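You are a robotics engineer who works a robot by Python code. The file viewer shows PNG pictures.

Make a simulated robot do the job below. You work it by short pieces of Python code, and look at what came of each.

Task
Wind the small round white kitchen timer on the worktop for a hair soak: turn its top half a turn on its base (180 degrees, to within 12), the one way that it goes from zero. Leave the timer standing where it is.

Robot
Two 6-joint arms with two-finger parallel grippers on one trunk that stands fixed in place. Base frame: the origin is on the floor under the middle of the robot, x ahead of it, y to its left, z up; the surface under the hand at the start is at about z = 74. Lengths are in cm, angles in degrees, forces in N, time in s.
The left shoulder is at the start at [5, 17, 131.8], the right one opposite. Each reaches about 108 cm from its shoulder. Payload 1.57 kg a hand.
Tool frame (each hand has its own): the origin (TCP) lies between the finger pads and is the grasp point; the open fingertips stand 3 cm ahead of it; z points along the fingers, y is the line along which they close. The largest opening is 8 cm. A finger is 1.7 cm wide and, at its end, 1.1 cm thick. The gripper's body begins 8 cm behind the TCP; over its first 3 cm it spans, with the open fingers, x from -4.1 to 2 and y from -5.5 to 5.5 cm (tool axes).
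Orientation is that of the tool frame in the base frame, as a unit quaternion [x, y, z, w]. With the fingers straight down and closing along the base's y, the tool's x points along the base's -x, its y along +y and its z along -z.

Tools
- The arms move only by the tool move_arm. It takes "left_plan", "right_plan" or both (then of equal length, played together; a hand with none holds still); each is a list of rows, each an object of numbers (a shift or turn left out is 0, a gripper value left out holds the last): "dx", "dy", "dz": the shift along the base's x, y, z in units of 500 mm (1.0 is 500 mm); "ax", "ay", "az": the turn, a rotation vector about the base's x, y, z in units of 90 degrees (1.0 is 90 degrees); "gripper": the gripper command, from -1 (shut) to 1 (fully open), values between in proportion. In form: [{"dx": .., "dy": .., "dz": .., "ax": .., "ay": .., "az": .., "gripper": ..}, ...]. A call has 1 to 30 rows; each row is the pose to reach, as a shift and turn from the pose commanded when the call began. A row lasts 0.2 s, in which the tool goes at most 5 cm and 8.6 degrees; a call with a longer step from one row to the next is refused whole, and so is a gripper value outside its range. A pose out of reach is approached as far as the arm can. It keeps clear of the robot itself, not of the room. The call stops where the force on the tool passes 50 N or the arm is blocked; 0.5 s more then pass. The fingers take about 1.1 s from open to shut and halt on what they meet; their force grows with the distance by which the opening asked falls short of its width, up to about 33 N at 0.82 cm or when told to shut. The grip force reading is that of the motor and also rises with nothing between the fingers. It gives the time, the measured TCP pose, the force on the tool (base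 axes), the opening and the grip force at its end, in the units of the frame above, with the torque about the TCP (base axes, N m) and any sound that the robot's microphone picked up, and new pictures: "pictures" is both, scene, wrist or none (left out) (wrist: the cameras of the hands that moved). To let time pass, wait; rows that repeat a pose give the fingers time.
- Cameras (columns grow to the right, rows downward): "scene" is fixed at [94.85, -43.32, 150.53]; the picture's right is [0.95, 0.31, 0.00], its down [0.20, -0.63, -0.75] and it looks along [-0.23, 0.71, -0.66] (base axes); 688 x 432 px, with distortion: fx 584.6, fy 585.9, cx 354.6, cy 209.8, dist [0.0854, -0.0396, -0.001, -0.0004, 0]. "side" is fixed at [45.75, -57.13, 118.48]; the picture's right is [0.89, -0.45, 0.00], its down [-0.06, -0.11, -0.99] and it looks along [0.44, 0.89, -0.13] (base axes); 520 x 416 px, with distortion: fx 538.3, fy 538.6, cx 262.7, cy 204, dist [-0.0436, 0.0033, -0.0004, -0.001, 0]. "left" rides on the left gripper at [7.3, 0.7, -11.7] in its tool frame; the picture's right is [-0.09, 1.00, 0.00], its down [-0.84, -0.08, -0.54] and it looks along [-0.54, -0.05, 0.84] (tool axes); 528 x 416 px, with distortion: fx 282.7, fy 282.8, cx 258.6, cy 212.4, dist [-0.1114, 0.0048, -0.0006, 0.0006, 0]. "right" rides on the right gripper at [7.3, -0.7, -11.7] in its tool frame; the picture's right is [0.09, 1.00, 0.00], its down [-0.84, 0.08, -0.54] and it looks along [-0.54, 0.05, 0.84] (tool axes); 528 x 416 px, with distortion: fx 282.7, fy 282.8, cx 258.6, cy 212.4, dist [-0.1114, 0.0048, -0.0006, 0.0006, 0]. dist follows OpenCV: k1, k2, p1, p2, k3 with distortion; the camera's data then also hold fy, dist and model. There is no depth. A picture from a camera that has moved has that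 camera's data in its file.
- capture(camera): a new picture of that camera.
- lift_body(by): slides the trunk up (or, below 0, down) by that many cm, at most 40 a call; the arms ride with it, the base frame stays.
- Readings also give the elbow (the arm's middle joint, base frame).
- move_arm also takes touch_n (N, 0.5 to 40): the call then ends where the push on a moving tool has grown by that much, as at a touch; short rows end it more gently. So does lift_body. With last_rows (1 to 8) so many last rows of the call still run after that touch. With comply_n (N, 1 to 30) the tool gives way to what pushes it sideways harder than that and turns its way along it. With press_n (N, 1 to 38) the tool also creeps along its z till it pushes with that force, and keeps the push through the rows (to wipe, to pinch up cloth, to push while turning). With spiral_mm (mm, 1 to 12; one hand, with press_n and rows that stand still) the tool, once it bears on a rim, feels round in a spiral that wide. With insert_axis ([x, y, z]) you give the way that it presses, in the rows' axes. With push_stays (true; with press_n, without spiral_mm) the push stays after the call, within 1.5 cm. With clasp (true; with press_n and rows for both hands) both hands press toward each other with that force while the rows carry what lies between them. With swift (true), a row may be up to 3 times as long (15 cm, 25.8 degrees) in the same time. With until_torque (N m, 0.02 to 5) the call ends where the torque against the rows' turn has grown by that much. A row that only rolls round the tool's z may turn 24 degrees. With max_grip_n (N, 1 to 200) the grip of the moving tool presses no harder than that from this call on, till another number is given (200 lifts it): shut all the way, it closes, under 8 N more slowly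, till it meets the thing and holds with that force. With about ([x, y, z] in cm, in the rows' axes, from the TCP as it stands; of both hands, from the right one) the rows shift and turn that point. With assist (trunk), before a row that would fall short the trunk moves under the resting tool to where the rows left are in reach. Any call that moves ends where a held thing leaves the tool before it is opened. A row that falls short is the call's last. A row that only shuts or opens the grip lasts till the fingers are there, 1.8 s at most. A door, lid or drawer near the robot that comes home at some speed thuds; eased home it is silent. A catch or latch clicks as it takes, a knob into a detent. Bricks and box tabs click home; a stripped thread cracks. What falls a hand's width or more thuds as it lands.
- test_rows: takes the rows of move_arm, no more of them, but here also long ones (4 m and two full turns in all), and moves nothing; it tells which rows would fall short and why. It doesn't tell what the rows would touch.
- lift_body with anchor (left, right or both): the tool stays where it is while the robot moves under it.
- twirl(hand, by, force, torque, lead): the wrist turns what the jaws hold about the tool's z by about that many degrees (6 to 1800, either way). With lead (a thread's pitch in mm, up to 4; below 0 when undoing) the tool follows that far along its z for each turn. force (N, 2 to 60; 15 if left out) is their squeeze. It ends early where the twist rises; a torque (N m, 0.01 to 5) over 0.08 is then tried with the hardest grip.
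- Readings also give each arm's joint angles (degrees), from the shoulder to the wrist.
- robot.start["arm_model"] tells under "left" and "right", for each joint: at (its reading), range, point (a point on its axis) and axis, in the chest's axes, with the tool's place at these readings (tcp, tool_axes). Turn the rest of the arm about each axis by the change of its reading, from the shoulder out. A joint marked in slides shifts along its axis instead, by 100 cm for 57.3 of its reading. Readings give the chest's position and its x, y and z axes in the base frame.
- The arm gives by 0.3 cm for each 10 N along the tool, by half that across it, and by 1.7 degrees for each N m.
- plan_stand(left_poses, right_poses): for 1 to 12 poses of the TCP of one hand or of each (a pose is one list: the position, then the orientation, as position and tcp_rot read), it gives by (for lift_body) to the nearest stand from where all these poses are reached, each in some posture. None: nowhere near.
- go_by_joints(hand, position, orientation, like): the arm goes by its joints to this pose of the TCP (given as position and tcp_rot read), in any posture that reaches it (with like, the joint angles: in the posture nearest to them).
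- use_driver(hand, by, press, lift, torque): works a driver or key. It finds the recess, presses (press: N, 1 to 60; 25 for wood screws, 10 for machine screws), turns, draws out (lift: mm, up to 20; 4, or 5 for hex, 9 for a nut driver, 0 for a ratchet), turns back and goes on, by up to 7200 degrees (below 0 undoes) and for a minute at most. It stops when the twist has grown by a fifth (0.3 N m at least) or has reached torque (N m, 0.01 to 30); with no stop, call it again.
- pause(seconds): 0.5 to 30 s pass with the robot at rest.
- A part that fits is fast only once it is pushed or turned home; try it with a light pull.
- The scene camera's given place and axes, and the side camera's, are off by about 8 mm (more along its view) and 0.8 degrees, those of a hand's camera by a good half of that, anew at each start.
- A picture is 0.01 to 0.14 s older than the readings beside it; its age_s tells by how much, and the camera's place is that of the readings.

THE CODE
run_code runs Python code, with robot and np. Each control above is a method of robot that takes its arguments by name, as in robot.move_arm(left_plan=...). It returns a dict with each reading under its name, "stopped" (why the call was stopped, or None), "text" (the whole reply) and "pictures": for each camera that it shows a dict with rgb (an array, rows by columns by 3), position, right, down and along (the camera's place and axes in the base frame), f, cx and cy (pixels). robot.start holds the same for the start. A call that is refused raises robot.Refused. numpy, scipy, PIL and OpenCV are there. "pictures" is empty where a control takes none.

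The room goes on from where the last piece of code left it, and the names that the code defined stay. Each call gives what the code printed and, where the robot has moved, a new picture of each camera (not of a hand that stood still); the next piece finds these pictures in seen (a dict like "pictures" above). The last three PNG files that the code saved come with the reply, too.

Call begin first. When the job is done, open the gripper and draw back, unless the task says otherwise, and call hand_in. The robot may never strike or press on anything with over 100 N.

Request:
begin()

```text
The code runs in /workdir/runs/start0.
clock: 0.0
left_position: [79.36, 16.94, 109.67]
left_tcp_rot: [0.0, 1.0, 0.0, -0.001]
left_ft_force: [0.6, 0.5, -0.5]
left_moment: [0.0, -0.01, -0.02]
left_opening: 8.02
left_grasp_force: 0.0
left_joint angles: [0.0, 0.0, 8.5, 11.1, 0.0, -90.0, 0.0]
left_elbow: [68.99, 17.23, 131.76]
right_position: [79.88, -16.77, 109.69]
right_tcp_rot: [0.0, 1.0, 0.0, 0.001]
right_ft_force: [-0.8, 0.6, -0.2]
right_moment: [-0.02, 0.0, 0.03]
right_opening: 8.0
right_grasp_force: 0.0
right_joint angles: [-0.1, 0.0, 8.5, 11.4, 0.0, -90.0, 0.1]
right_elbow: [69.84, -16.87, 131.59]
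trunk travel left (down, up): [-82.3, 14.7]
chest position: [0.23, -0.03, 131.68]
chest axes: [[1.0, 0.0, -0.0009], [0.0, 1.0, 0.0], [0.0009, 0.0, 1.0]]
at 0 s; pictures: scene, right, left, side
```

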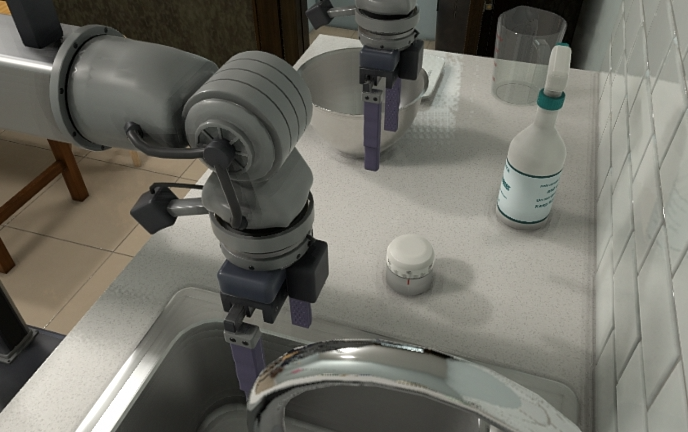

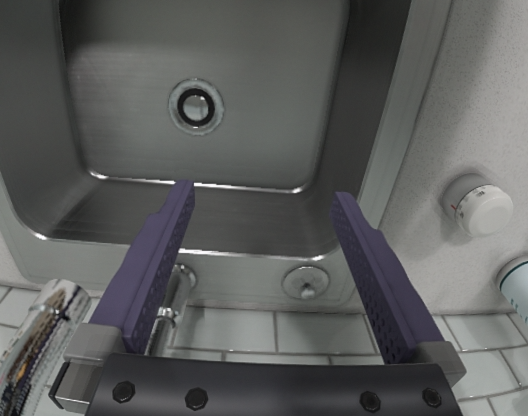

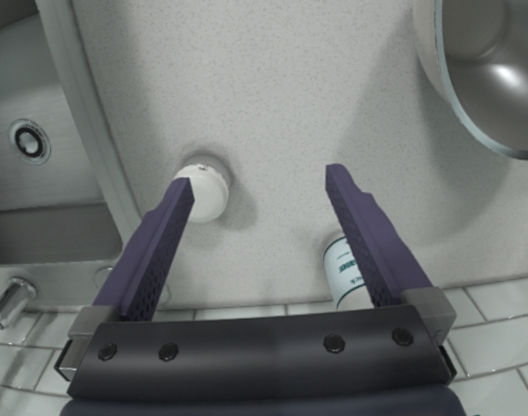

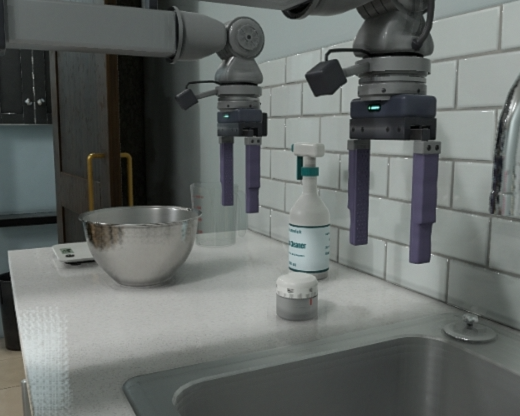

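```python
import cv2, json
from PIL import Image
print(robot.start.keys())
P=robot.start['pictures']
for k,v in P.items():
    print(k,{a:(b if a!='rgb' else b.shape) for a,b in v.items()})
print(robot.start['arm_model'])
def crop(p,box,s,name):
    im=Image.fromarray(p['rgb']).crop(box); im=im.resize((im.width*s,im.height*s),Image.BICUBIC); im.save(name); return im
crop(P['scene'],(370,220,450,310),9,'a.png')
crop(P['side'],(260,260,340,335),9,'b.png')
crop(P['right'],(430,160,528,250),8,'c.png')
```

```text
dict_keys(['stopped', 'text', 'clock', 'left_position', 'left_tcp_rot', 'left_ft_force', 'left_moment', 'left_opening', 'left_grasp_force', 'left_joint angles', 'left_elbow', 'right_position', 'right_tcp_rot', 'right_ft_force', 'right_moment', 'right_opening', 'right_grasp_force', 'right_joint angles', 'right_elbow', 'trunk travel left (down, up)', 'chest position', 'chest axes', 'pictures', 'arm_model'])
scene {'position': array([ 94.85, -43.32, 150.53]), 'right': array([0.9522, 0.3056, 0.    ]), 'down': array([ 0.2019, -0.6292, -0.7505]), 'along': array([-0.2293,  0.7146, -0.6608]), 'f': 584.6, 'cx': 354.6, 'cy': 209.8, 'fy': 585.9, 'dist': array([ 0.0854, -0.0396, -0.001 , -0.0004,  0.    ]), 'model': 'radial', 'age_s': 0.041, 'rgb': (432, 688, 3)}
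right {'position': array([ 72.55, -17.65, 121.22]), 'right': array([-9.040e-02,  9.959e-01,  2.000e-04]), 'down': array([0.8372, 0.0759, 0.5417]), 'along': array([ 0.5394,  0.0492, -0.8406]), 'f': 282.7, 'cx': 258.6, 'cy': 212.4, 'fy': 282.8, 'dist': array([-0.1114,  0.0048, -0.0006,  0.0006,  0.    ]), 'model': 'radial', 'age_s': 0.051, 'rgb': (416, 528, 3)}
left {'position': array([ 72.13,  17.77, 121.47]), 'right': array([9.100e-02, 9.959e-01, 3.000e-04]), 'down': array([ 0.8373, -0.0766,  0.5412]), 'along': array([ 0.539 , -0.049 , -0.8409]), 'f': 282.7, 'cx': 258.6, 'cy': 212.4, 'fy': 282.8, 'dist': array([-0.1114,  0.0048, -0.0006,  0.0006,  0.    ]), 'model': 'radial', 'age_s': 0.022, 'rgb': (416, 528, 3)}
side {'position': array([ 45.75, -57.13, 118.48]), 'right': array([ 0.8944, -0.4473,  0.    ]), 'down': array([-0.0563, -0.1125, -0.9921]), 'along': array([ 0.4437,  0.8873, -0.1258]), 'f': 538.3, 'cx': 262.7, 'cy': 204.0, 'fy': 538.6, 'dist': array([-0.0436,  0.0033, -0.0004, -0.001 ,  0.    ]), 'model': 'radial', 'age_s': 0.045, 'rgb': (416, 520, 3)}
{'left': {'at': [0.0, 0.0, 8.48, 11.15, 0.0, -90.0, 0.0], 'range': [[-107.0, 107.0], [0.0, 0.0], [0.0, 14.0], [0.0, 14.0], [-164.0, 164.0], [-115.0, 115.0], [-172.0, 172.0]], 'point': [[4.89, 17.0, -10.93], [4.88, 17.0, 0.07], [47.68, 17.0, 0.11], [69.14, 17.0, 0.13], [69.14, 17.0, 0.13], [79.14, 17.0, 0.14], [79.14, 17.0, -6.36]], 'axis': [[-0.0009, 0.0, 1.0], [0.0, 0.0, 0.0], [1.0, 0.0, 0.0009], [1.0, 0.0, 0.0009], [-1.0, 0.0, -0.0009], [0.0, -1.0, -0.0001], [-0.0009, -0.0001, 1.0]], 'slides': [False, False, True, True, False, False, False], 'tcp': [79.15, 17.0, -21.86], 'tool_axes': [[-1.0, 0.0, -0.0009], [0.0, 1.0, 0.0001], [0.0009, 0.0001, -1.0]]}, 'right': {'at': [-0.11, 0.0, 8.52, 11.38, 0.0, -89.99, 0.11],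 'range': [[-107.0, 107.0], [0.0, 0.0], [0.0, 14.0], [0.0, 14.0], [-164.0, 164.0], [-115.0, 115.0], [-172.0, 172.0]], 'point': [[4.89, -17.0, -10.93], [4.88, -17.0, 0.07], [47.74, -16.92, 0.11], [69.61, -16.88, 0.13], [69.61, -16.88, 0.13], [79.61, -16.86, 0.14], [79.61, -16.86, -6.36]], 'axis': [[0.0009, 0.0, -1.0], [0.0, 0.0, 0.0], [1.0, 0.0018, 0.0009], [1.0, 0.0018, 0.0009], [1.0, 0.0018, 0.0009], [0.0018, -1.0, -0.0001], [0.0011, 0.0001, -1.0]], 'slides': [False, False, True, True, False, False, False], 'tcp': [79.63, -16.86, -21.86], 'tool_axes': [[-1.0, 0.0, -0.0011], [0.0, 1.0, 0.0001], [0.0011, 0.0001, -1.0]]}}
at 0 s; pictures: a.png, b.png, c.png
```

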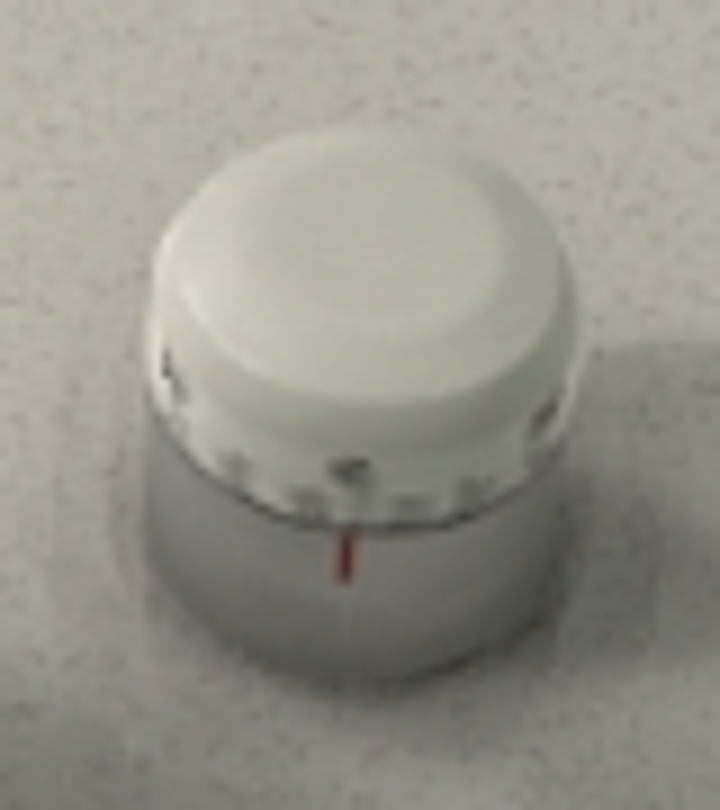

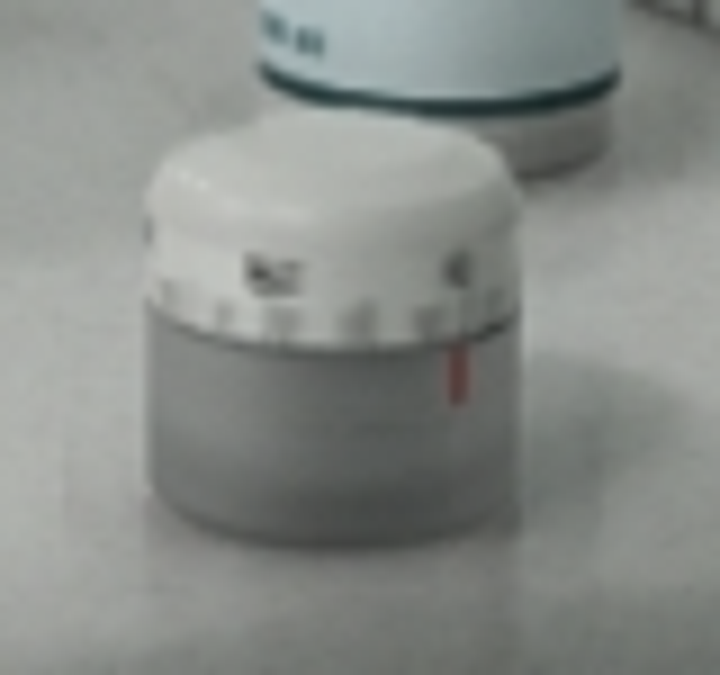

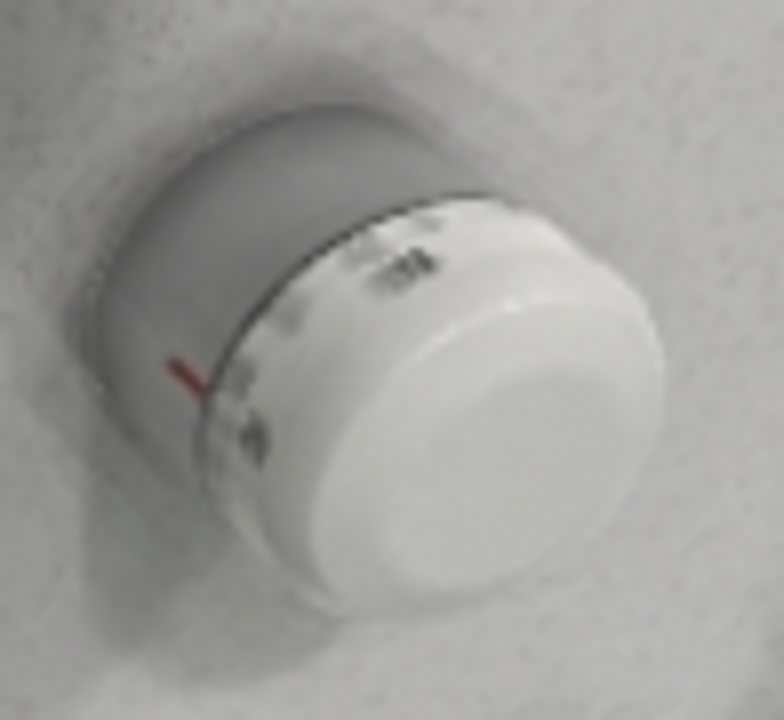

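```python
def ray(p,u,v):
    K=np.array([[p['f'],0,p['cx']],[0,p['fy'],p['cy']],[0,0,1.]])
    n=cv2.undistortPoints(np.array([[[u,v]]],float),K,np.array(p['dist']))[0,0]
    d=n[0]*np.array(p['right'])+n[1]*np.array(p['down'])+np.array(p['along'])
    return np.array(p['position'],float),d/np.linalg.norm(d)
def proj(p,X):
    X=np.atleast_2d(X)-np.array(p['position'])
    c=np.stack([X@p['right'],X@p['down'],X@p['along']],1)
    K=np.array([[p['f'],0,p['cx']],[0,p['fy'],p['cy']],[0,0,1.]])
    return cv2.projectPoints(c,np.zeros(3),np.zeros(3),K,np.array(p['dist']))[0][:,0]
def tri(rs):
    A=np.zeros((3,3));b=np.zeros(3)
    for o,d in rs:
        M=np.eye(3)-np.outer(d,d);A+=M;b+=M@o
    X=np.linalg.solve(A,b)
    return X,[round(float(np.linalg.norm(np.cross(X-o,d))),2) for o,d in rs]
def onz(p,u,v,z):
    o,d=ray(p,u,v);return o+d*(z-o[2])/d[2]
def c2(x0,y0,s,x,y): return (x0+x/s-0.5,y0+y/s-0.5)
top=[ray(P['scene'],*c2(370,220,9,365,235)),ray(P['side'],*c2(260,260,9,335,140)),ray(P['right'],*c2(430,160,8,505,480)),ray(P['left'],203,199)]
print(tri(top))
red=[ray(P['scene'],*c2(370,220,9,347,535)),ray(P['side'],*c2(260,260,9,458,345)),ray(P['right'],*c2(430,160,8,205,393))]
print(tri(red))
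red=[ray(P['scene'],*c2(370,220,9,343,580)),ray(P['side'],*c2(260,260,9,458,405)),ray(P['right'],*c2(430,160,8,170,360))]
print(tri(red))
crop(P['left'],(160,140,250,235),8,'a.png')
```

```text
(array([85.70368022, 10.47528076, 97.30382294]), [0.66, 0.67, 0.92, 0.53])
(array([86.00830495,  6.35861281, 95.30887061]), [0.32, 0.77, 0.61])
(array([86.02548221,  6.3844178 , 94.329581  ]), [0.31, 0.75, 0.62])
at 0 s; pictures: a.png
```

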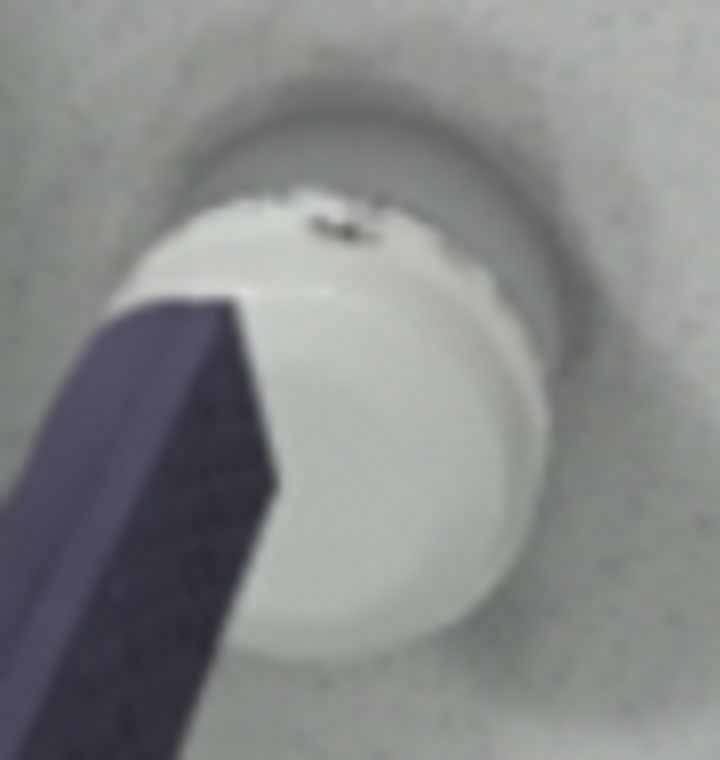

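```python
print('spout',tri([ray(P['side'],503,213),ray(P['right'],62,292)]))
print('bottle top',tri([ray(P['side'],308,146),ray(P['scene'],562,47)]))
print('bottle collar',tri([ray(P['side'],310,171),ray(P['scene'],551,100)]))
print('sink knob',tri([ray(P['side'],470,316),ray(P['right'],308,292)]))
for nm,pl in [('dz',dict(left_plan=[dict(dz=-0.1)])),('dz10',dict(left_plan=[dict(dz=-0.2)])),('xy',dict(left_plan=[dict(dx=0.12,dy=-0.14)])),('both',dict(left_plan=[dict(dz=-0.2)],right_plan=[dict(dz=-0.2)]))]:
    try:
        r=robot.test_rows(**pl);print(nm,r['text'])
    except Exception as e: print(nm,e)
```

```text
spout (array([ 83.8159174 , -26.47024774, 112.20148818]), [0.15, 0.15])
bottle top (array([ 98.54594048,  29.83184196, 116.75846957]), [0.25, 0.25])
bottle collar (array([ 98.21394657,  27.28811757, 111.60434653]), [0.64, 0.64])
sink knob (array([101.54572707,  -8.06440761,  94.80116887]), [0.27, 0.27])
dz left hand would fall short: row 1 (row 1: the arm can't take that pose from this posture; short by 4.9 cm and 0.0 degrees; the last pose is in reach with the trunk moved by -5.0 cm; with assist the robot looks for a place from which the rows are in reach)
dz10 left hand would fall short: row 1 (row 1: the arm can't take that pose from this posture; short by 9.9 cm and 0.0 degrees; the last pose is in reach with the trunk moved by -10.0 cm; with assist the robot looks for a place from which the rows are in reach)
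xy every row is in reach
both left hand would fall short: row 1 (row 1: the arm can't take that pose from this posture; short by 9.9 cm and 0.0 degrees; the last pose is in reach with the trunk moved by -10.0 cm; with assist the robot looks for a place from which the rows are in reach)
right hand would fall short: row 1 (row 1: the arm can't take that pose from this posture; short by 9.9 cm and 0.0 degrees; the last pose is in reach with the trunk moved by -10.0 cm; with assist the robot looks for a place from which the rows are in reach)
at 0 s; pictures: scene, side
```

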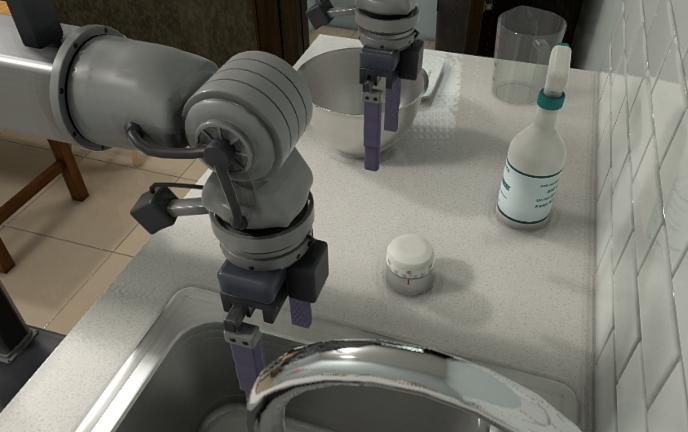

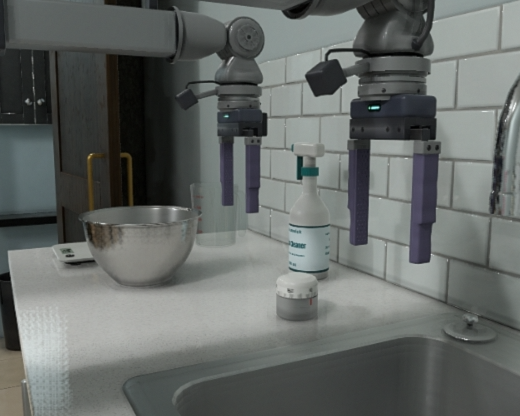

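```python
from scipy.spatial.transform import Rotation as Rot
def rows(d=(0,0,0),rv=(0,0,0),n=None,g=None,step=3.0,astep=7.0):
    d=np.array(d,float);rv=np.array(rv,float)
    if n is None: n=max(1,int(np.ceil(max(np.linalg.norm(d)/step,np.linalg.norm(rv)/astep))))
    out=[]
    for i in range(1,n+1):
        t=i/n
        r=dict(dx=d[0]*t/50,dy=d[1]*t/50,dz=d[2]*t/50,ax=rv[0]*t/90,ay=rv[1]*t/90,az=rv[2]*t/90)
        if g is not None:r['gripper']=g
        out.append({k:float(v) for k,v in r.items()})
    return out
L=rows((-2.4,-6.5,0),n=10);R=rows((-3.9,5.8,0),(0,0,65),n=10)
print(robot.test_rows(left_plan=L,right_plan=R)['text'])
r=robot.move_arm(left_plan=L,right_plan=R);print(r['text'])
```

```text
every row is in reach
clock: 2.5
left_position: [76.96, 10.5, 109.63]
left_tcp_rot: [0.0, 1.0, 0.0, -0.001]
left_ft_force: [0.0, 0.0, -0.6]
left_moment: [0.03, 0.03, -0.04]
left_opening: 8.02
left_grasp_force: 0.2
left_joint angles: [-5.2, 0.0, 7.9, 10.5, 0.0, -90.1, 5.2]
left_elbow: [66.62, 11.59, 131.95]
right_position: [75.88, -11.14, 109.63]
right_tcp_rot: [-0.538, 0.843, -0.001, -0.001]
right_ft_force: [0.0, 0.5, 0.1]
right_moment: [0.04, 0.0, 0.03]
right_opening: 8.0
right_grasp_force: 0.1
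right_joint angles: [-4.8, 0.0, 7.5, 10.3, -0.1, -90.0, -60.3]
right_elbow: [65.75, -12.07, 131.59]
left joints allow a turn about the tool's z of: [170.0, -160.0]
right joints allow a turn about the tool's z of: [230.0, -110.0]
trunk travel left (down, up): [-82.3, 14.7]
chest position: [0.21, -0.03, 131.68]
chest axes: [[1.0, 0.0, -0.0008], [0.0, 1.0, 0.0], [0.0008, 0.0, 1.0]]
at 2 s; pictures: scene, right, left, side
```

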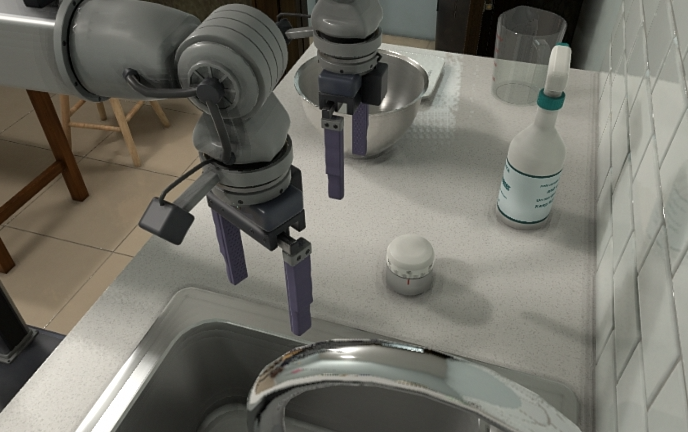

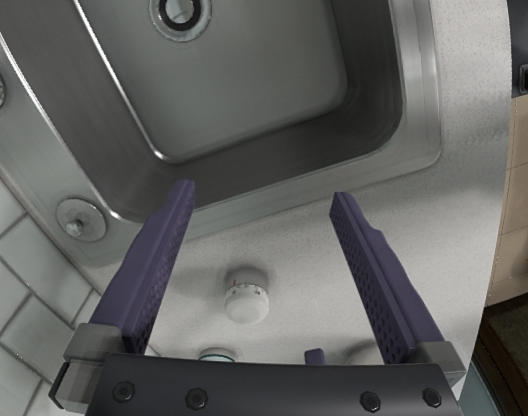

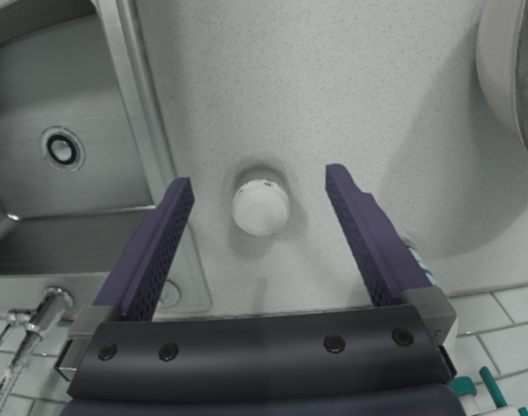

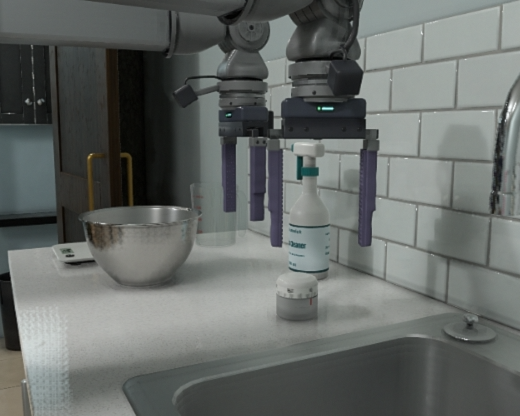

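```python
S1=dict(seen)
r=robot.lift_body(by=-10);print(r['text'])
def cap(c):
    return robot.capture(camera=c)['pictures'][c]
S2={c:cap(c) for c in ['left','right']}
def cropat(p,X,h,s,name,flip=False):
    u,v=proj(p,X)[0];u=int(u);v=int(v)
    im=Image.fromarray(p['rgb']).crop((u-h,v-h,u+h,v+h)).resize((2*h*s,2*h*s),Image.LANCZOS)
    if flip: im=im.rotate(180)
    im.save(name);print(name,(u-h,v-h),s)
cropat(S2['left'],[85.7,9.8,95],60,7,'a.png',True)
cropat(S2['right'],[85.7,9.8,95],45,9,'b.png',True)
```

```text
clock: 4.2
left_position: [77.08, 10.57, 99.69]
left_tcp_rot: [0.0, 1.0, 0.0, -0.001]
left_ft_force: [0.0, -0.7, 0.1]
left_moment: [0.02, 0.0, 0.02]
left_opening: 8.02
left_grasp_force: 0.0
left_joint angles: [-5.1, 0.0, 7.9, 10.5, 0.0, -90.1, 5.1]
left_elbow: [67.13, 11.5, 121.91]
right_position: [75.89, -11.06, 99.64]
right_tcp_rot: [-0.537, 0.844, 0.0, 0.0]
right_ft_force: [-0.5, 0.3, 1.4]
right_moment: [-0.01, 0.0, 0.03]
right_opening: 8.0
right_grasp_force: 0.2
right_joint angles: [-4.8, 0.0, 7.6, 10.3, -0.1, -90.0, -60.1]
right_elbow: [65.89, -11.94, 121.95]
trunk travel left (down, up): [-72.3, 24.7]
chest position: [0.13, -0.03, 121.72]
chest axes: [[1.0, 0.0, -0.0007], [0.0, 1.0, 0.0], [0.0007, 0.0, 1.0]]
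a.png (199, 211) 7
b.png (194, 317) 9
at 4 s; pictures: scene, right, left, side, a.png, b.png
```

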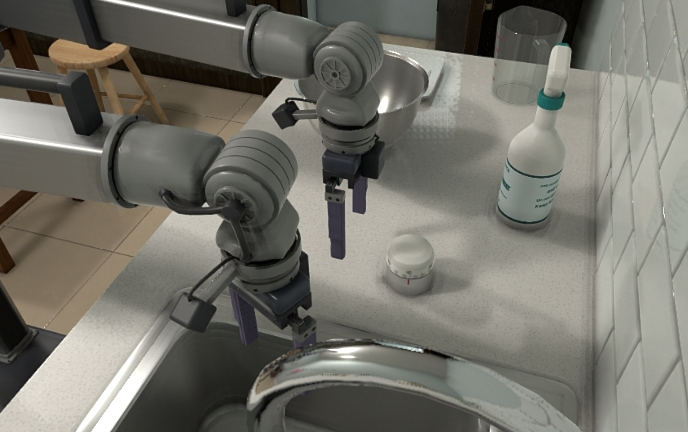

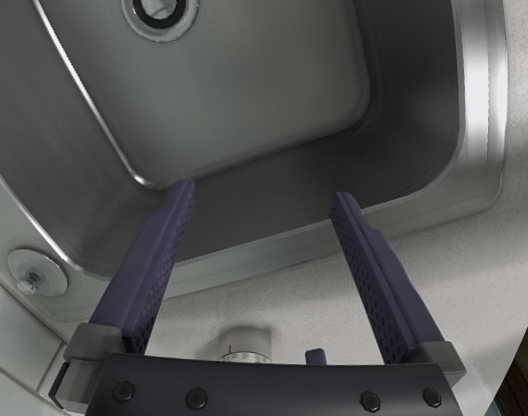

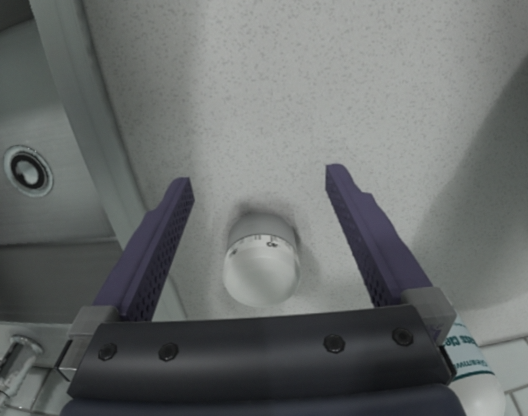

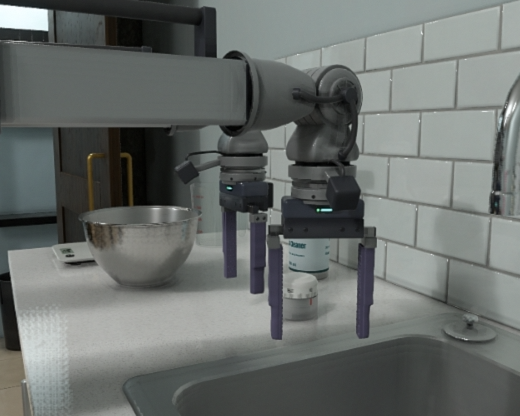

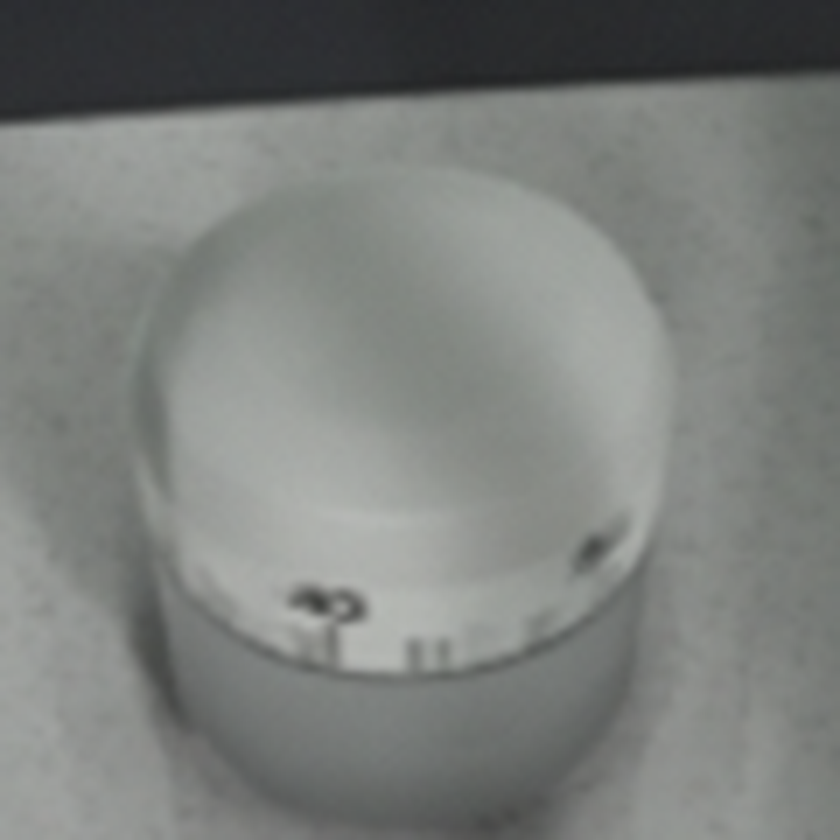

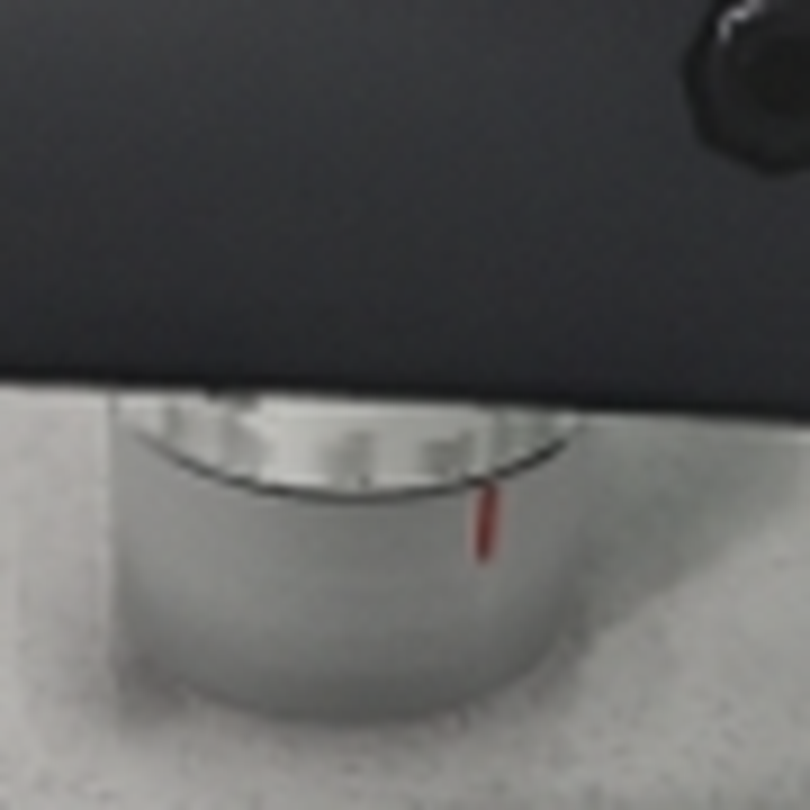

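```python
r=robot.lift_body(by=4.5)
R=rows((-17,-7,0),(0,0,-65),n=10)
r=robot.move_arm(right_plan=R);print(r['stopped'],r['right_position'])
L=rows((85.7-77.08,3.5-10.57,0),(0,0,90),n=13)
print(robot.test_rows(left_plan=L)['text'])
r=robot.move_arm(left_plan=L);print(r['text'])
S3={c:cap(c) for c in ['left']}
cropat(S3['left'],[85.7,9.8,95],60,7,'a.png',True)
```

```text
None [58.86, -18.18, 104.08]
every row is in reach
clock: 12.1
left_position: [85.45, 3.54, 104.14]
left_tcp_rot: [-0.707, 0.707, 0.002, 0.0]
left_ft_force: [0.8, -0.4, -0.3]
left_moment: [-0.01, 0.02, -0.01]
left_opening: 8.02
left_grasp_force: 0.2
left_joint angles: [-9.5, 0.0, 10.7, 13.1, -0.1, -90.1, 99.4]
left_elbow: [75.7, 5.05, 126.16]
right_position: [58.87, -18.19, 104.07]
right_tcp_rot: [-0.001, 1.0, 0.0, -0.002]
right_ft_force: [-0.4, -0.2, -0.9]
right_moment: [0.02, -0.02, 0.01]
right_opening: 8.0
right_grasp_force: 0.0
right_joint angles: [1.2, 0.0, 2.7, 5.3, 0.0, -90.2, -1.2]
right_elbow: [48.87, -17.98, 126.22]
left joints allow a turn about the tool's z of: [270.0, -70.0]
trunk travel left (down, up): [-76.8, 20.2]
chest position: [-0.03, 0.01, 126.19]
chest axes: [[1.0, 0.0, -0.0007], [0.0, 1.0, 0.0002], [0.0007, -0.0002, 1.0]]
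a.png (202, 153) 7
at 12 s; pictures: scene, right, left, side, a.png
```

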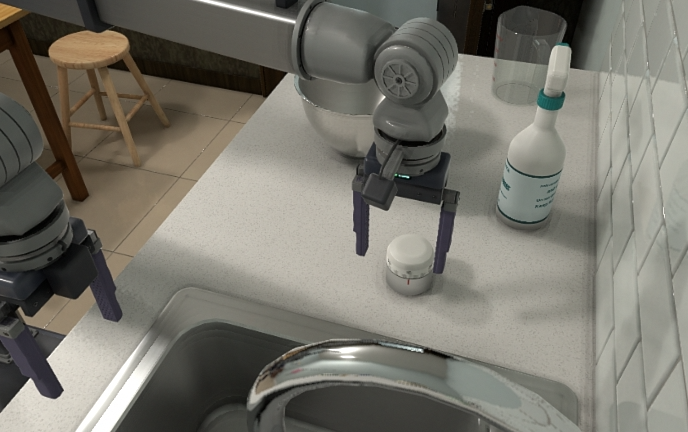

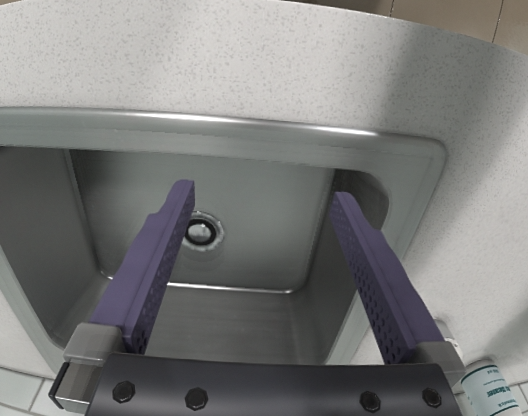

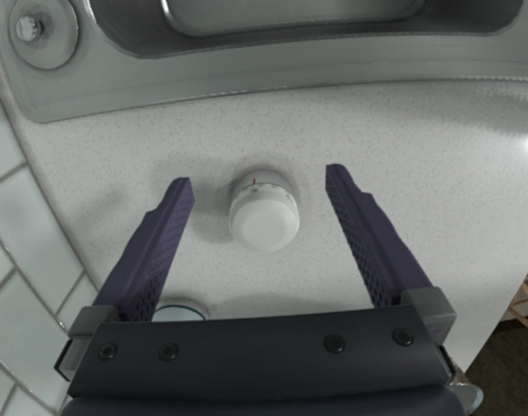

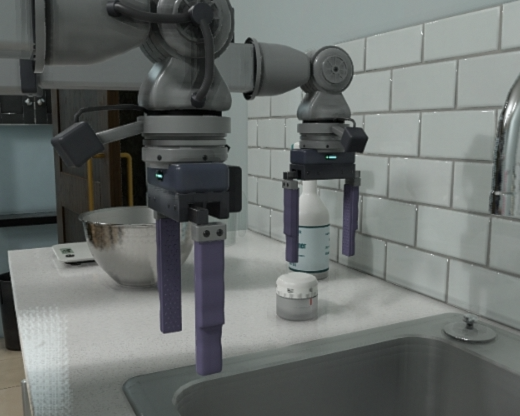

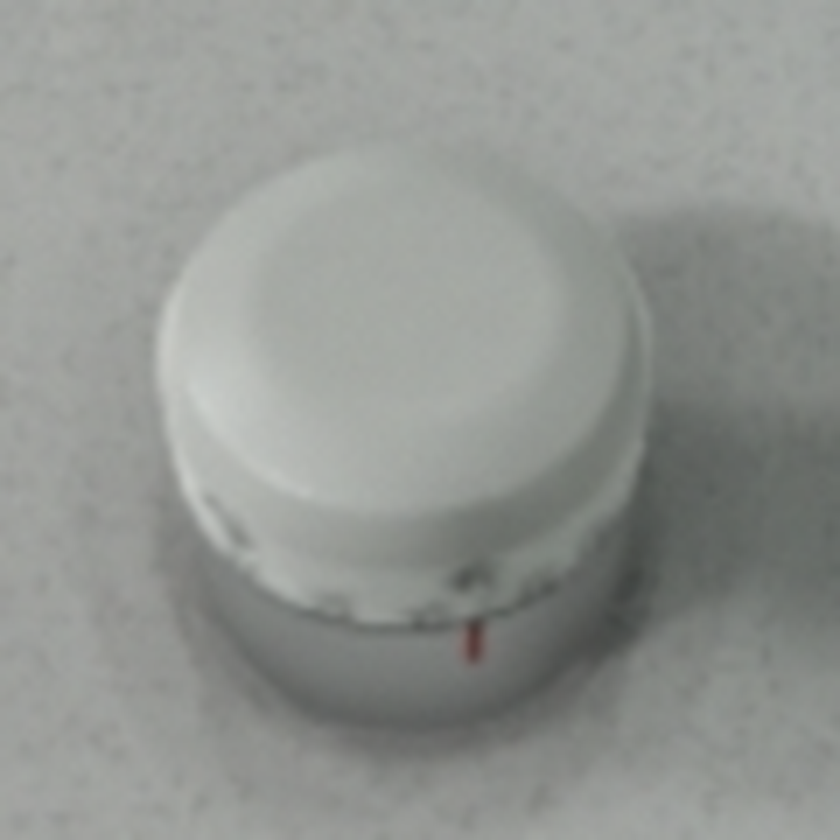

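```python
L=rows((79.8-85.45,3.9-3.54,0),(0,0,-45),n=8)
r=robot.move_arm(left_plan=L);print(r['stopped'],r['left_position'])
r=robot.lift_body(by=-6);print(r['stopped'],r['left_position'])
S4={c:cap(c) for c in ['left']}
cropat(S4['left'],[85.7,9.8,95],60,7,'a.png',True)
```

```text
None [79.76, 3.8, 104.24]
None [79.81, 3.72, 98.2]
a.png (209, 221) 7
at 16 s; pictures: scene, right, left, side, a.png
```

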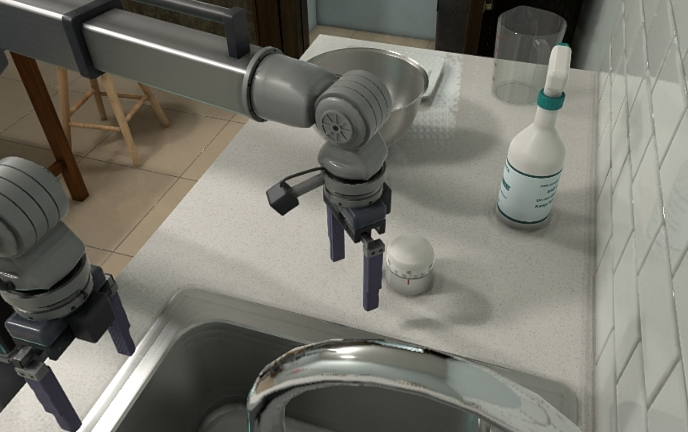

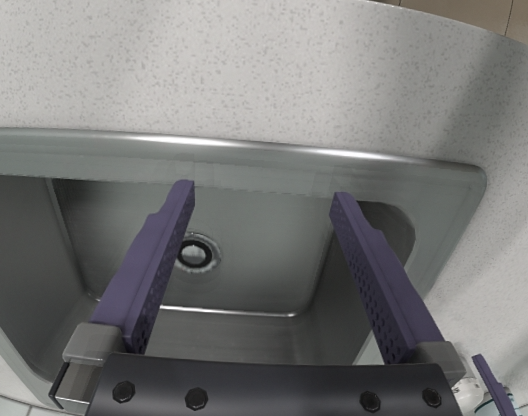

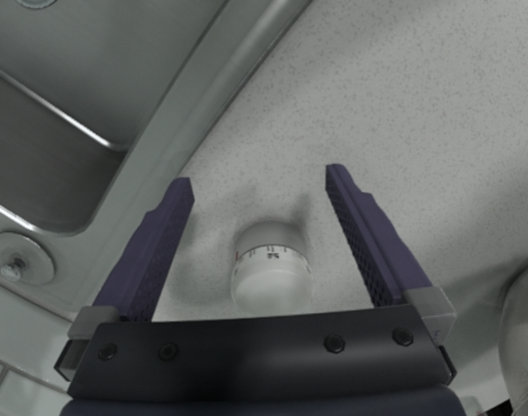

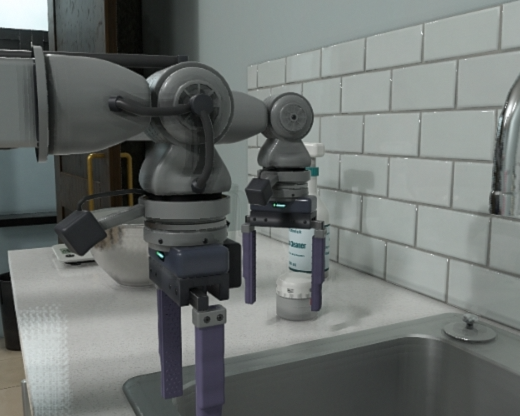

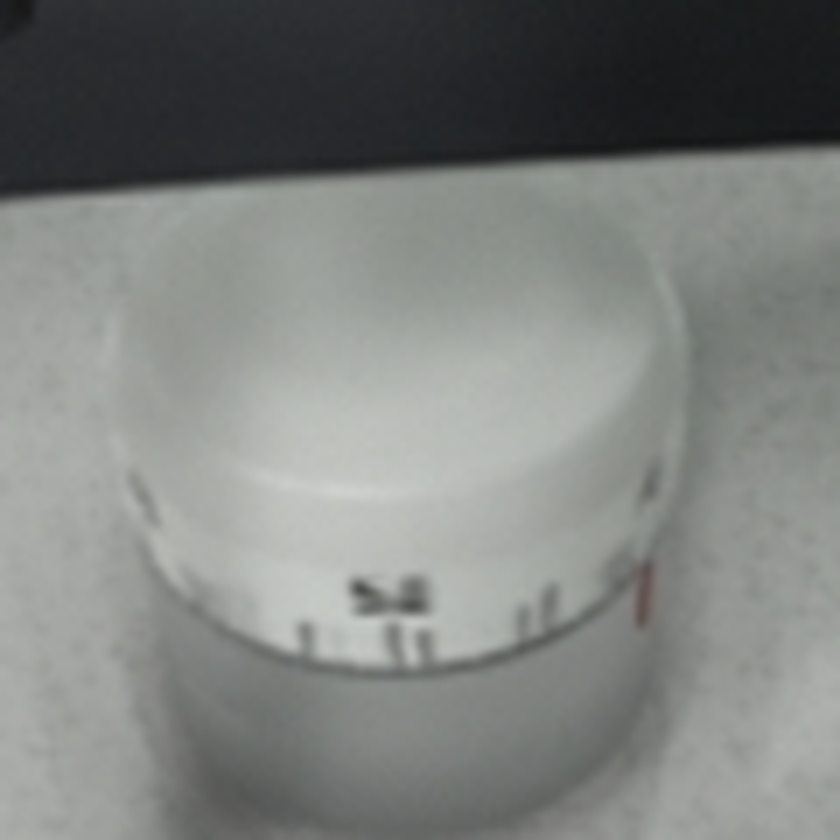

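```python
from scipy.optimize import least_squares
def unc(o,pts,s=7,n=840): return [(o[0]+(n-x)/s-0.5,o[1]+(n-y)/s-0.5) for x,y in pts]
obs=[(S2['left'],unc((199,211),[(170,570),(230,630),(300,664),(400,680),(500,660),(580,615),(635,555)]),unc((199,211),[(133,400),(677,400)]),unc((199,211),[(400,828)])),
(S3['left'],unc((202,153),[(215,550),(300,610),(400,630),(475,620),(560,590)]),unc((202,153),[(160,390),(652,380)]),unc((202,153),[(410,730)])),
(S4['left'],unc((209,221),[(150,550),(200,610),(300,660),(390,675),(500,655),(600,605),(645,565)]),unc((209,221),[(105,390),(688,390)]),unc((209,221),[(400,838)]))]
def adj(p,e):
    M=np.stack([p['right'],p['down'],p['along']],1)
    M2=M@Rot.from_rotvec(np.radians(e[3:])).as_matrix()
    q=dict(p);q['position']=p['position']+M@e[:3];q['right'],q['down'],q['along']=M2.T
    return q
def res(x,w):
    cx,cy,rr,zs,zb=x[:5];e=x[5:];o=[]
    for p,se,si,bo in obs:
        q=adj(p,e)
        for u,v in se:
            X=onz(q,u,v,zs);o.append((np.hypot(X[0]-cx,X[1]-cy)-rr)/0.05)
        for u,v in bo:
            X=onz(q,u,v,zb);o.append((np.hypot(X[0]-cx,X[1]-cy)-rr+0.1)/0.1)
        for u,v in si:
            a,d=ray(q,u,v);dd=d[:2]/np.linalg.norm(d[:2]);t=np.array([cx,cy])-a[:2]
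            o.append((abs(dd[0]*t[1]-dd[1]*t[0])-rr)/0.05)
    return np.r_[o,e[:3]/0.3*w,e[3:]/0.3*w]
for w in (100,1):
    s=least_squares(res,[85.7,9.8,3,95,92]+[0]*6,args=(w,));print(np.round(s.x,2),s.cost, np.round(np.sqrt(np.diag(np.linalg.inv(s.jac.T@s.jac))),2))
E=s.x[5:]
crop(S4['left'],(150,140,380,260),4,'a.png')
```

```text
[85.63 10.    2.99 94.18 91.04  0.   -0.   -0.    0.    0.   -0.  ] 25.519927042634023 [0.02 0.02 0.02 0.04 0.1  0.   0.   0.   0.   0.   0.  ]
[ 8.559e+01  1.005e+01  3.060e+00  9.394e+01  9.074e+01  1.100e-01
 -1.700e-01 -1.000e-01  1.200e-01 -6.000e-02 -1.300e-01] 7.7356581311362165 [0.03 0.03 0.03 0.32 0.35 0.11 0.22 0.27 0.26 0.26 0.27]
at 16 s; pictures: a.png
```

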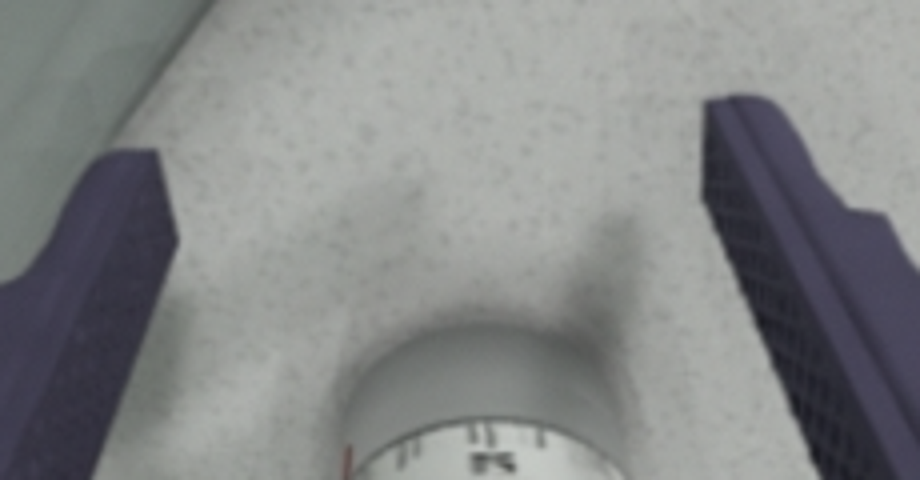

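```python
r=robot.lift_body(by=5);p=np.array(r['left_position']);print(p)
q=S4['left']
def yaw(r,h='left'):
    M=Rot.from_quat(r[h+'_tcp_rot']).as_matrix();return np.degrees(np.arctan2(-M[1,0],-M[0,0]))
L=rows((85.6-p[0],10.05-p[1],0),(0,0,-yaw(r)),n=8,g=-1)
r=robot.move_arm(left_plan=L);print(r['stopped'],r['left_position'],yaw(r),r['left_opening'])
r=robot.lift_body(by=-2.0);print(r['stopped'],r['left_position'])
r=robot.lift_body(by=-2.5,touch_n=2.5);print(r['text'])
r2=robot.pause(seconds=0.6);print(r2['left_position'],r2['left_ft_force'])
```

```text
[ 79.81   3.67 103.12]
None [85.52, 10.28, 103.1] -0.0002291824305038155 0.01
None [85.62, 10.11, 100.96]
clock: 21.1
left_position: [85.62, 10.29, 100.23]
left_tcp_rot: [0.0, 1.0, -0.002, 0.005]
left_ft_force: [4.8, 0.6, 43.0]
left_moment: [-0.01, -0.09, 0.0]
left_opening: 0.01
left_grasp_force: 25.8
left_joint angles: [-4.7, 0.0, 10.6, 12.9, 0.2, -89.5, 4.8]
left_elbow: [75.88, 11.5, 122.13]
right_position: [58.62, -18.08, 100.02]
right_tcp_rot: [-0.001, 1.0, -0.001, 0.0]
right_ft_force: [0.0, -0.5, -0.2]
right_moment: [-0.02, -0.01, 0.0]
right_opening: 8.0
right_grasp_force: 0.1
right_joint angles: [1.2, 0.0, 2.7, 5.3, 0.0, -90.2, -1.2]
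right_elbow: [48.83, -17.76, 121.99]
trunk travel left (down, up): [-72.8, 24.2]
chest position: [-0.3, -0.08, 121.96]
chest axes: [[1.0, 0.0, 0.0025], [0.0, 1.0, 0.0005], [-0.0025, -0.0005, 1.0]]
stopped: the force on the tool changed by as much as was asked; the commanded pose is now the measured one
[85.62, 10.25, 100.24] [1.9, 0.3, 43.1]
at 22 s; hardest force stop 62 N; pictures: scene, right, left, side
```

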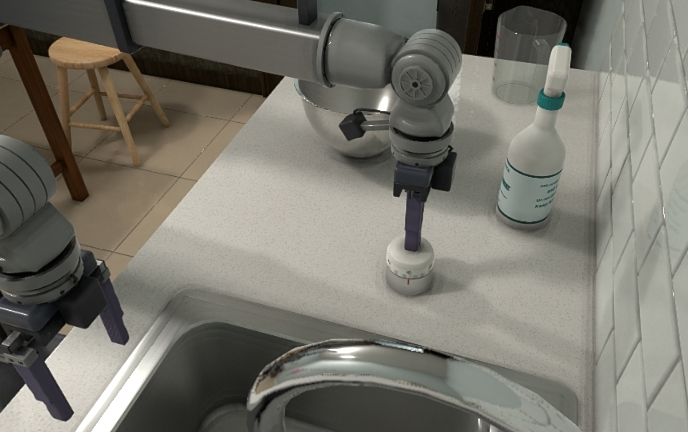

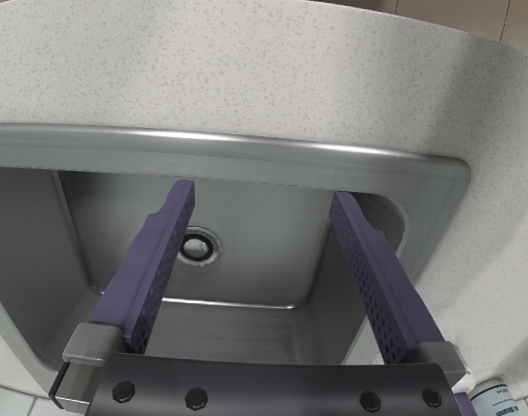

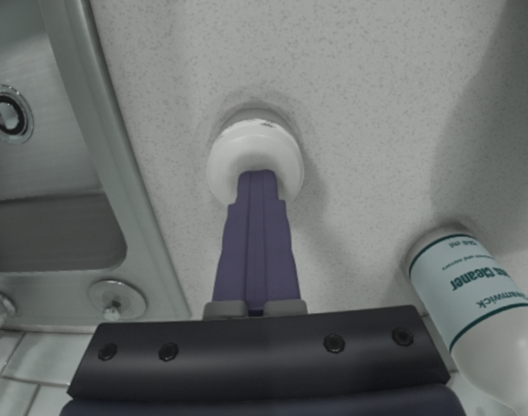

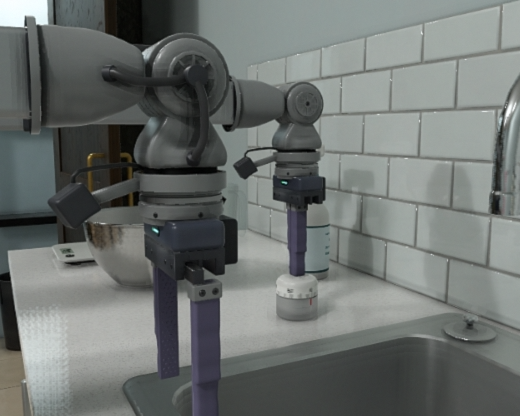

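```python
S5={c:seen[c] for c in seen}
r=robot.lift_body(by=2.0);print(r['stopped'],r['left_position'],r['left_ft_force'],r['chest position'])
r=robot.move_arm(left_plan=[dict(gripper=1)]);print(r['left_opening'],r['left_position'])
S6={c:cap(c) for c in ['left','side','scene']}
def pair(a,b,box,s,name):
    ims=[Image.fromarray(p['rgb']).crop(box) for p in (a,b)]
    ims=[i.resize((i.width*s,i.height*s),Image.LANCZOS) for i in ims]
    Image.fromarray(np.hstack([np.array(i) for i in ims])).save(name)
pair(S5['side'],S6['side'],(262,250,332,330),9,'a.png')
pair(P['scene'],S6['scene'],(375,220,445,305),9,'b.png')
```

```text
None [86.01, 10.18, 101.77] [-0.2, 0.4, -0.6] [0.12, 0.07, 123.89]
8.02 [86.04, 10.15, 101.8]
at 24 s; pictures: scene, right, left, side, a.png, b.png
```

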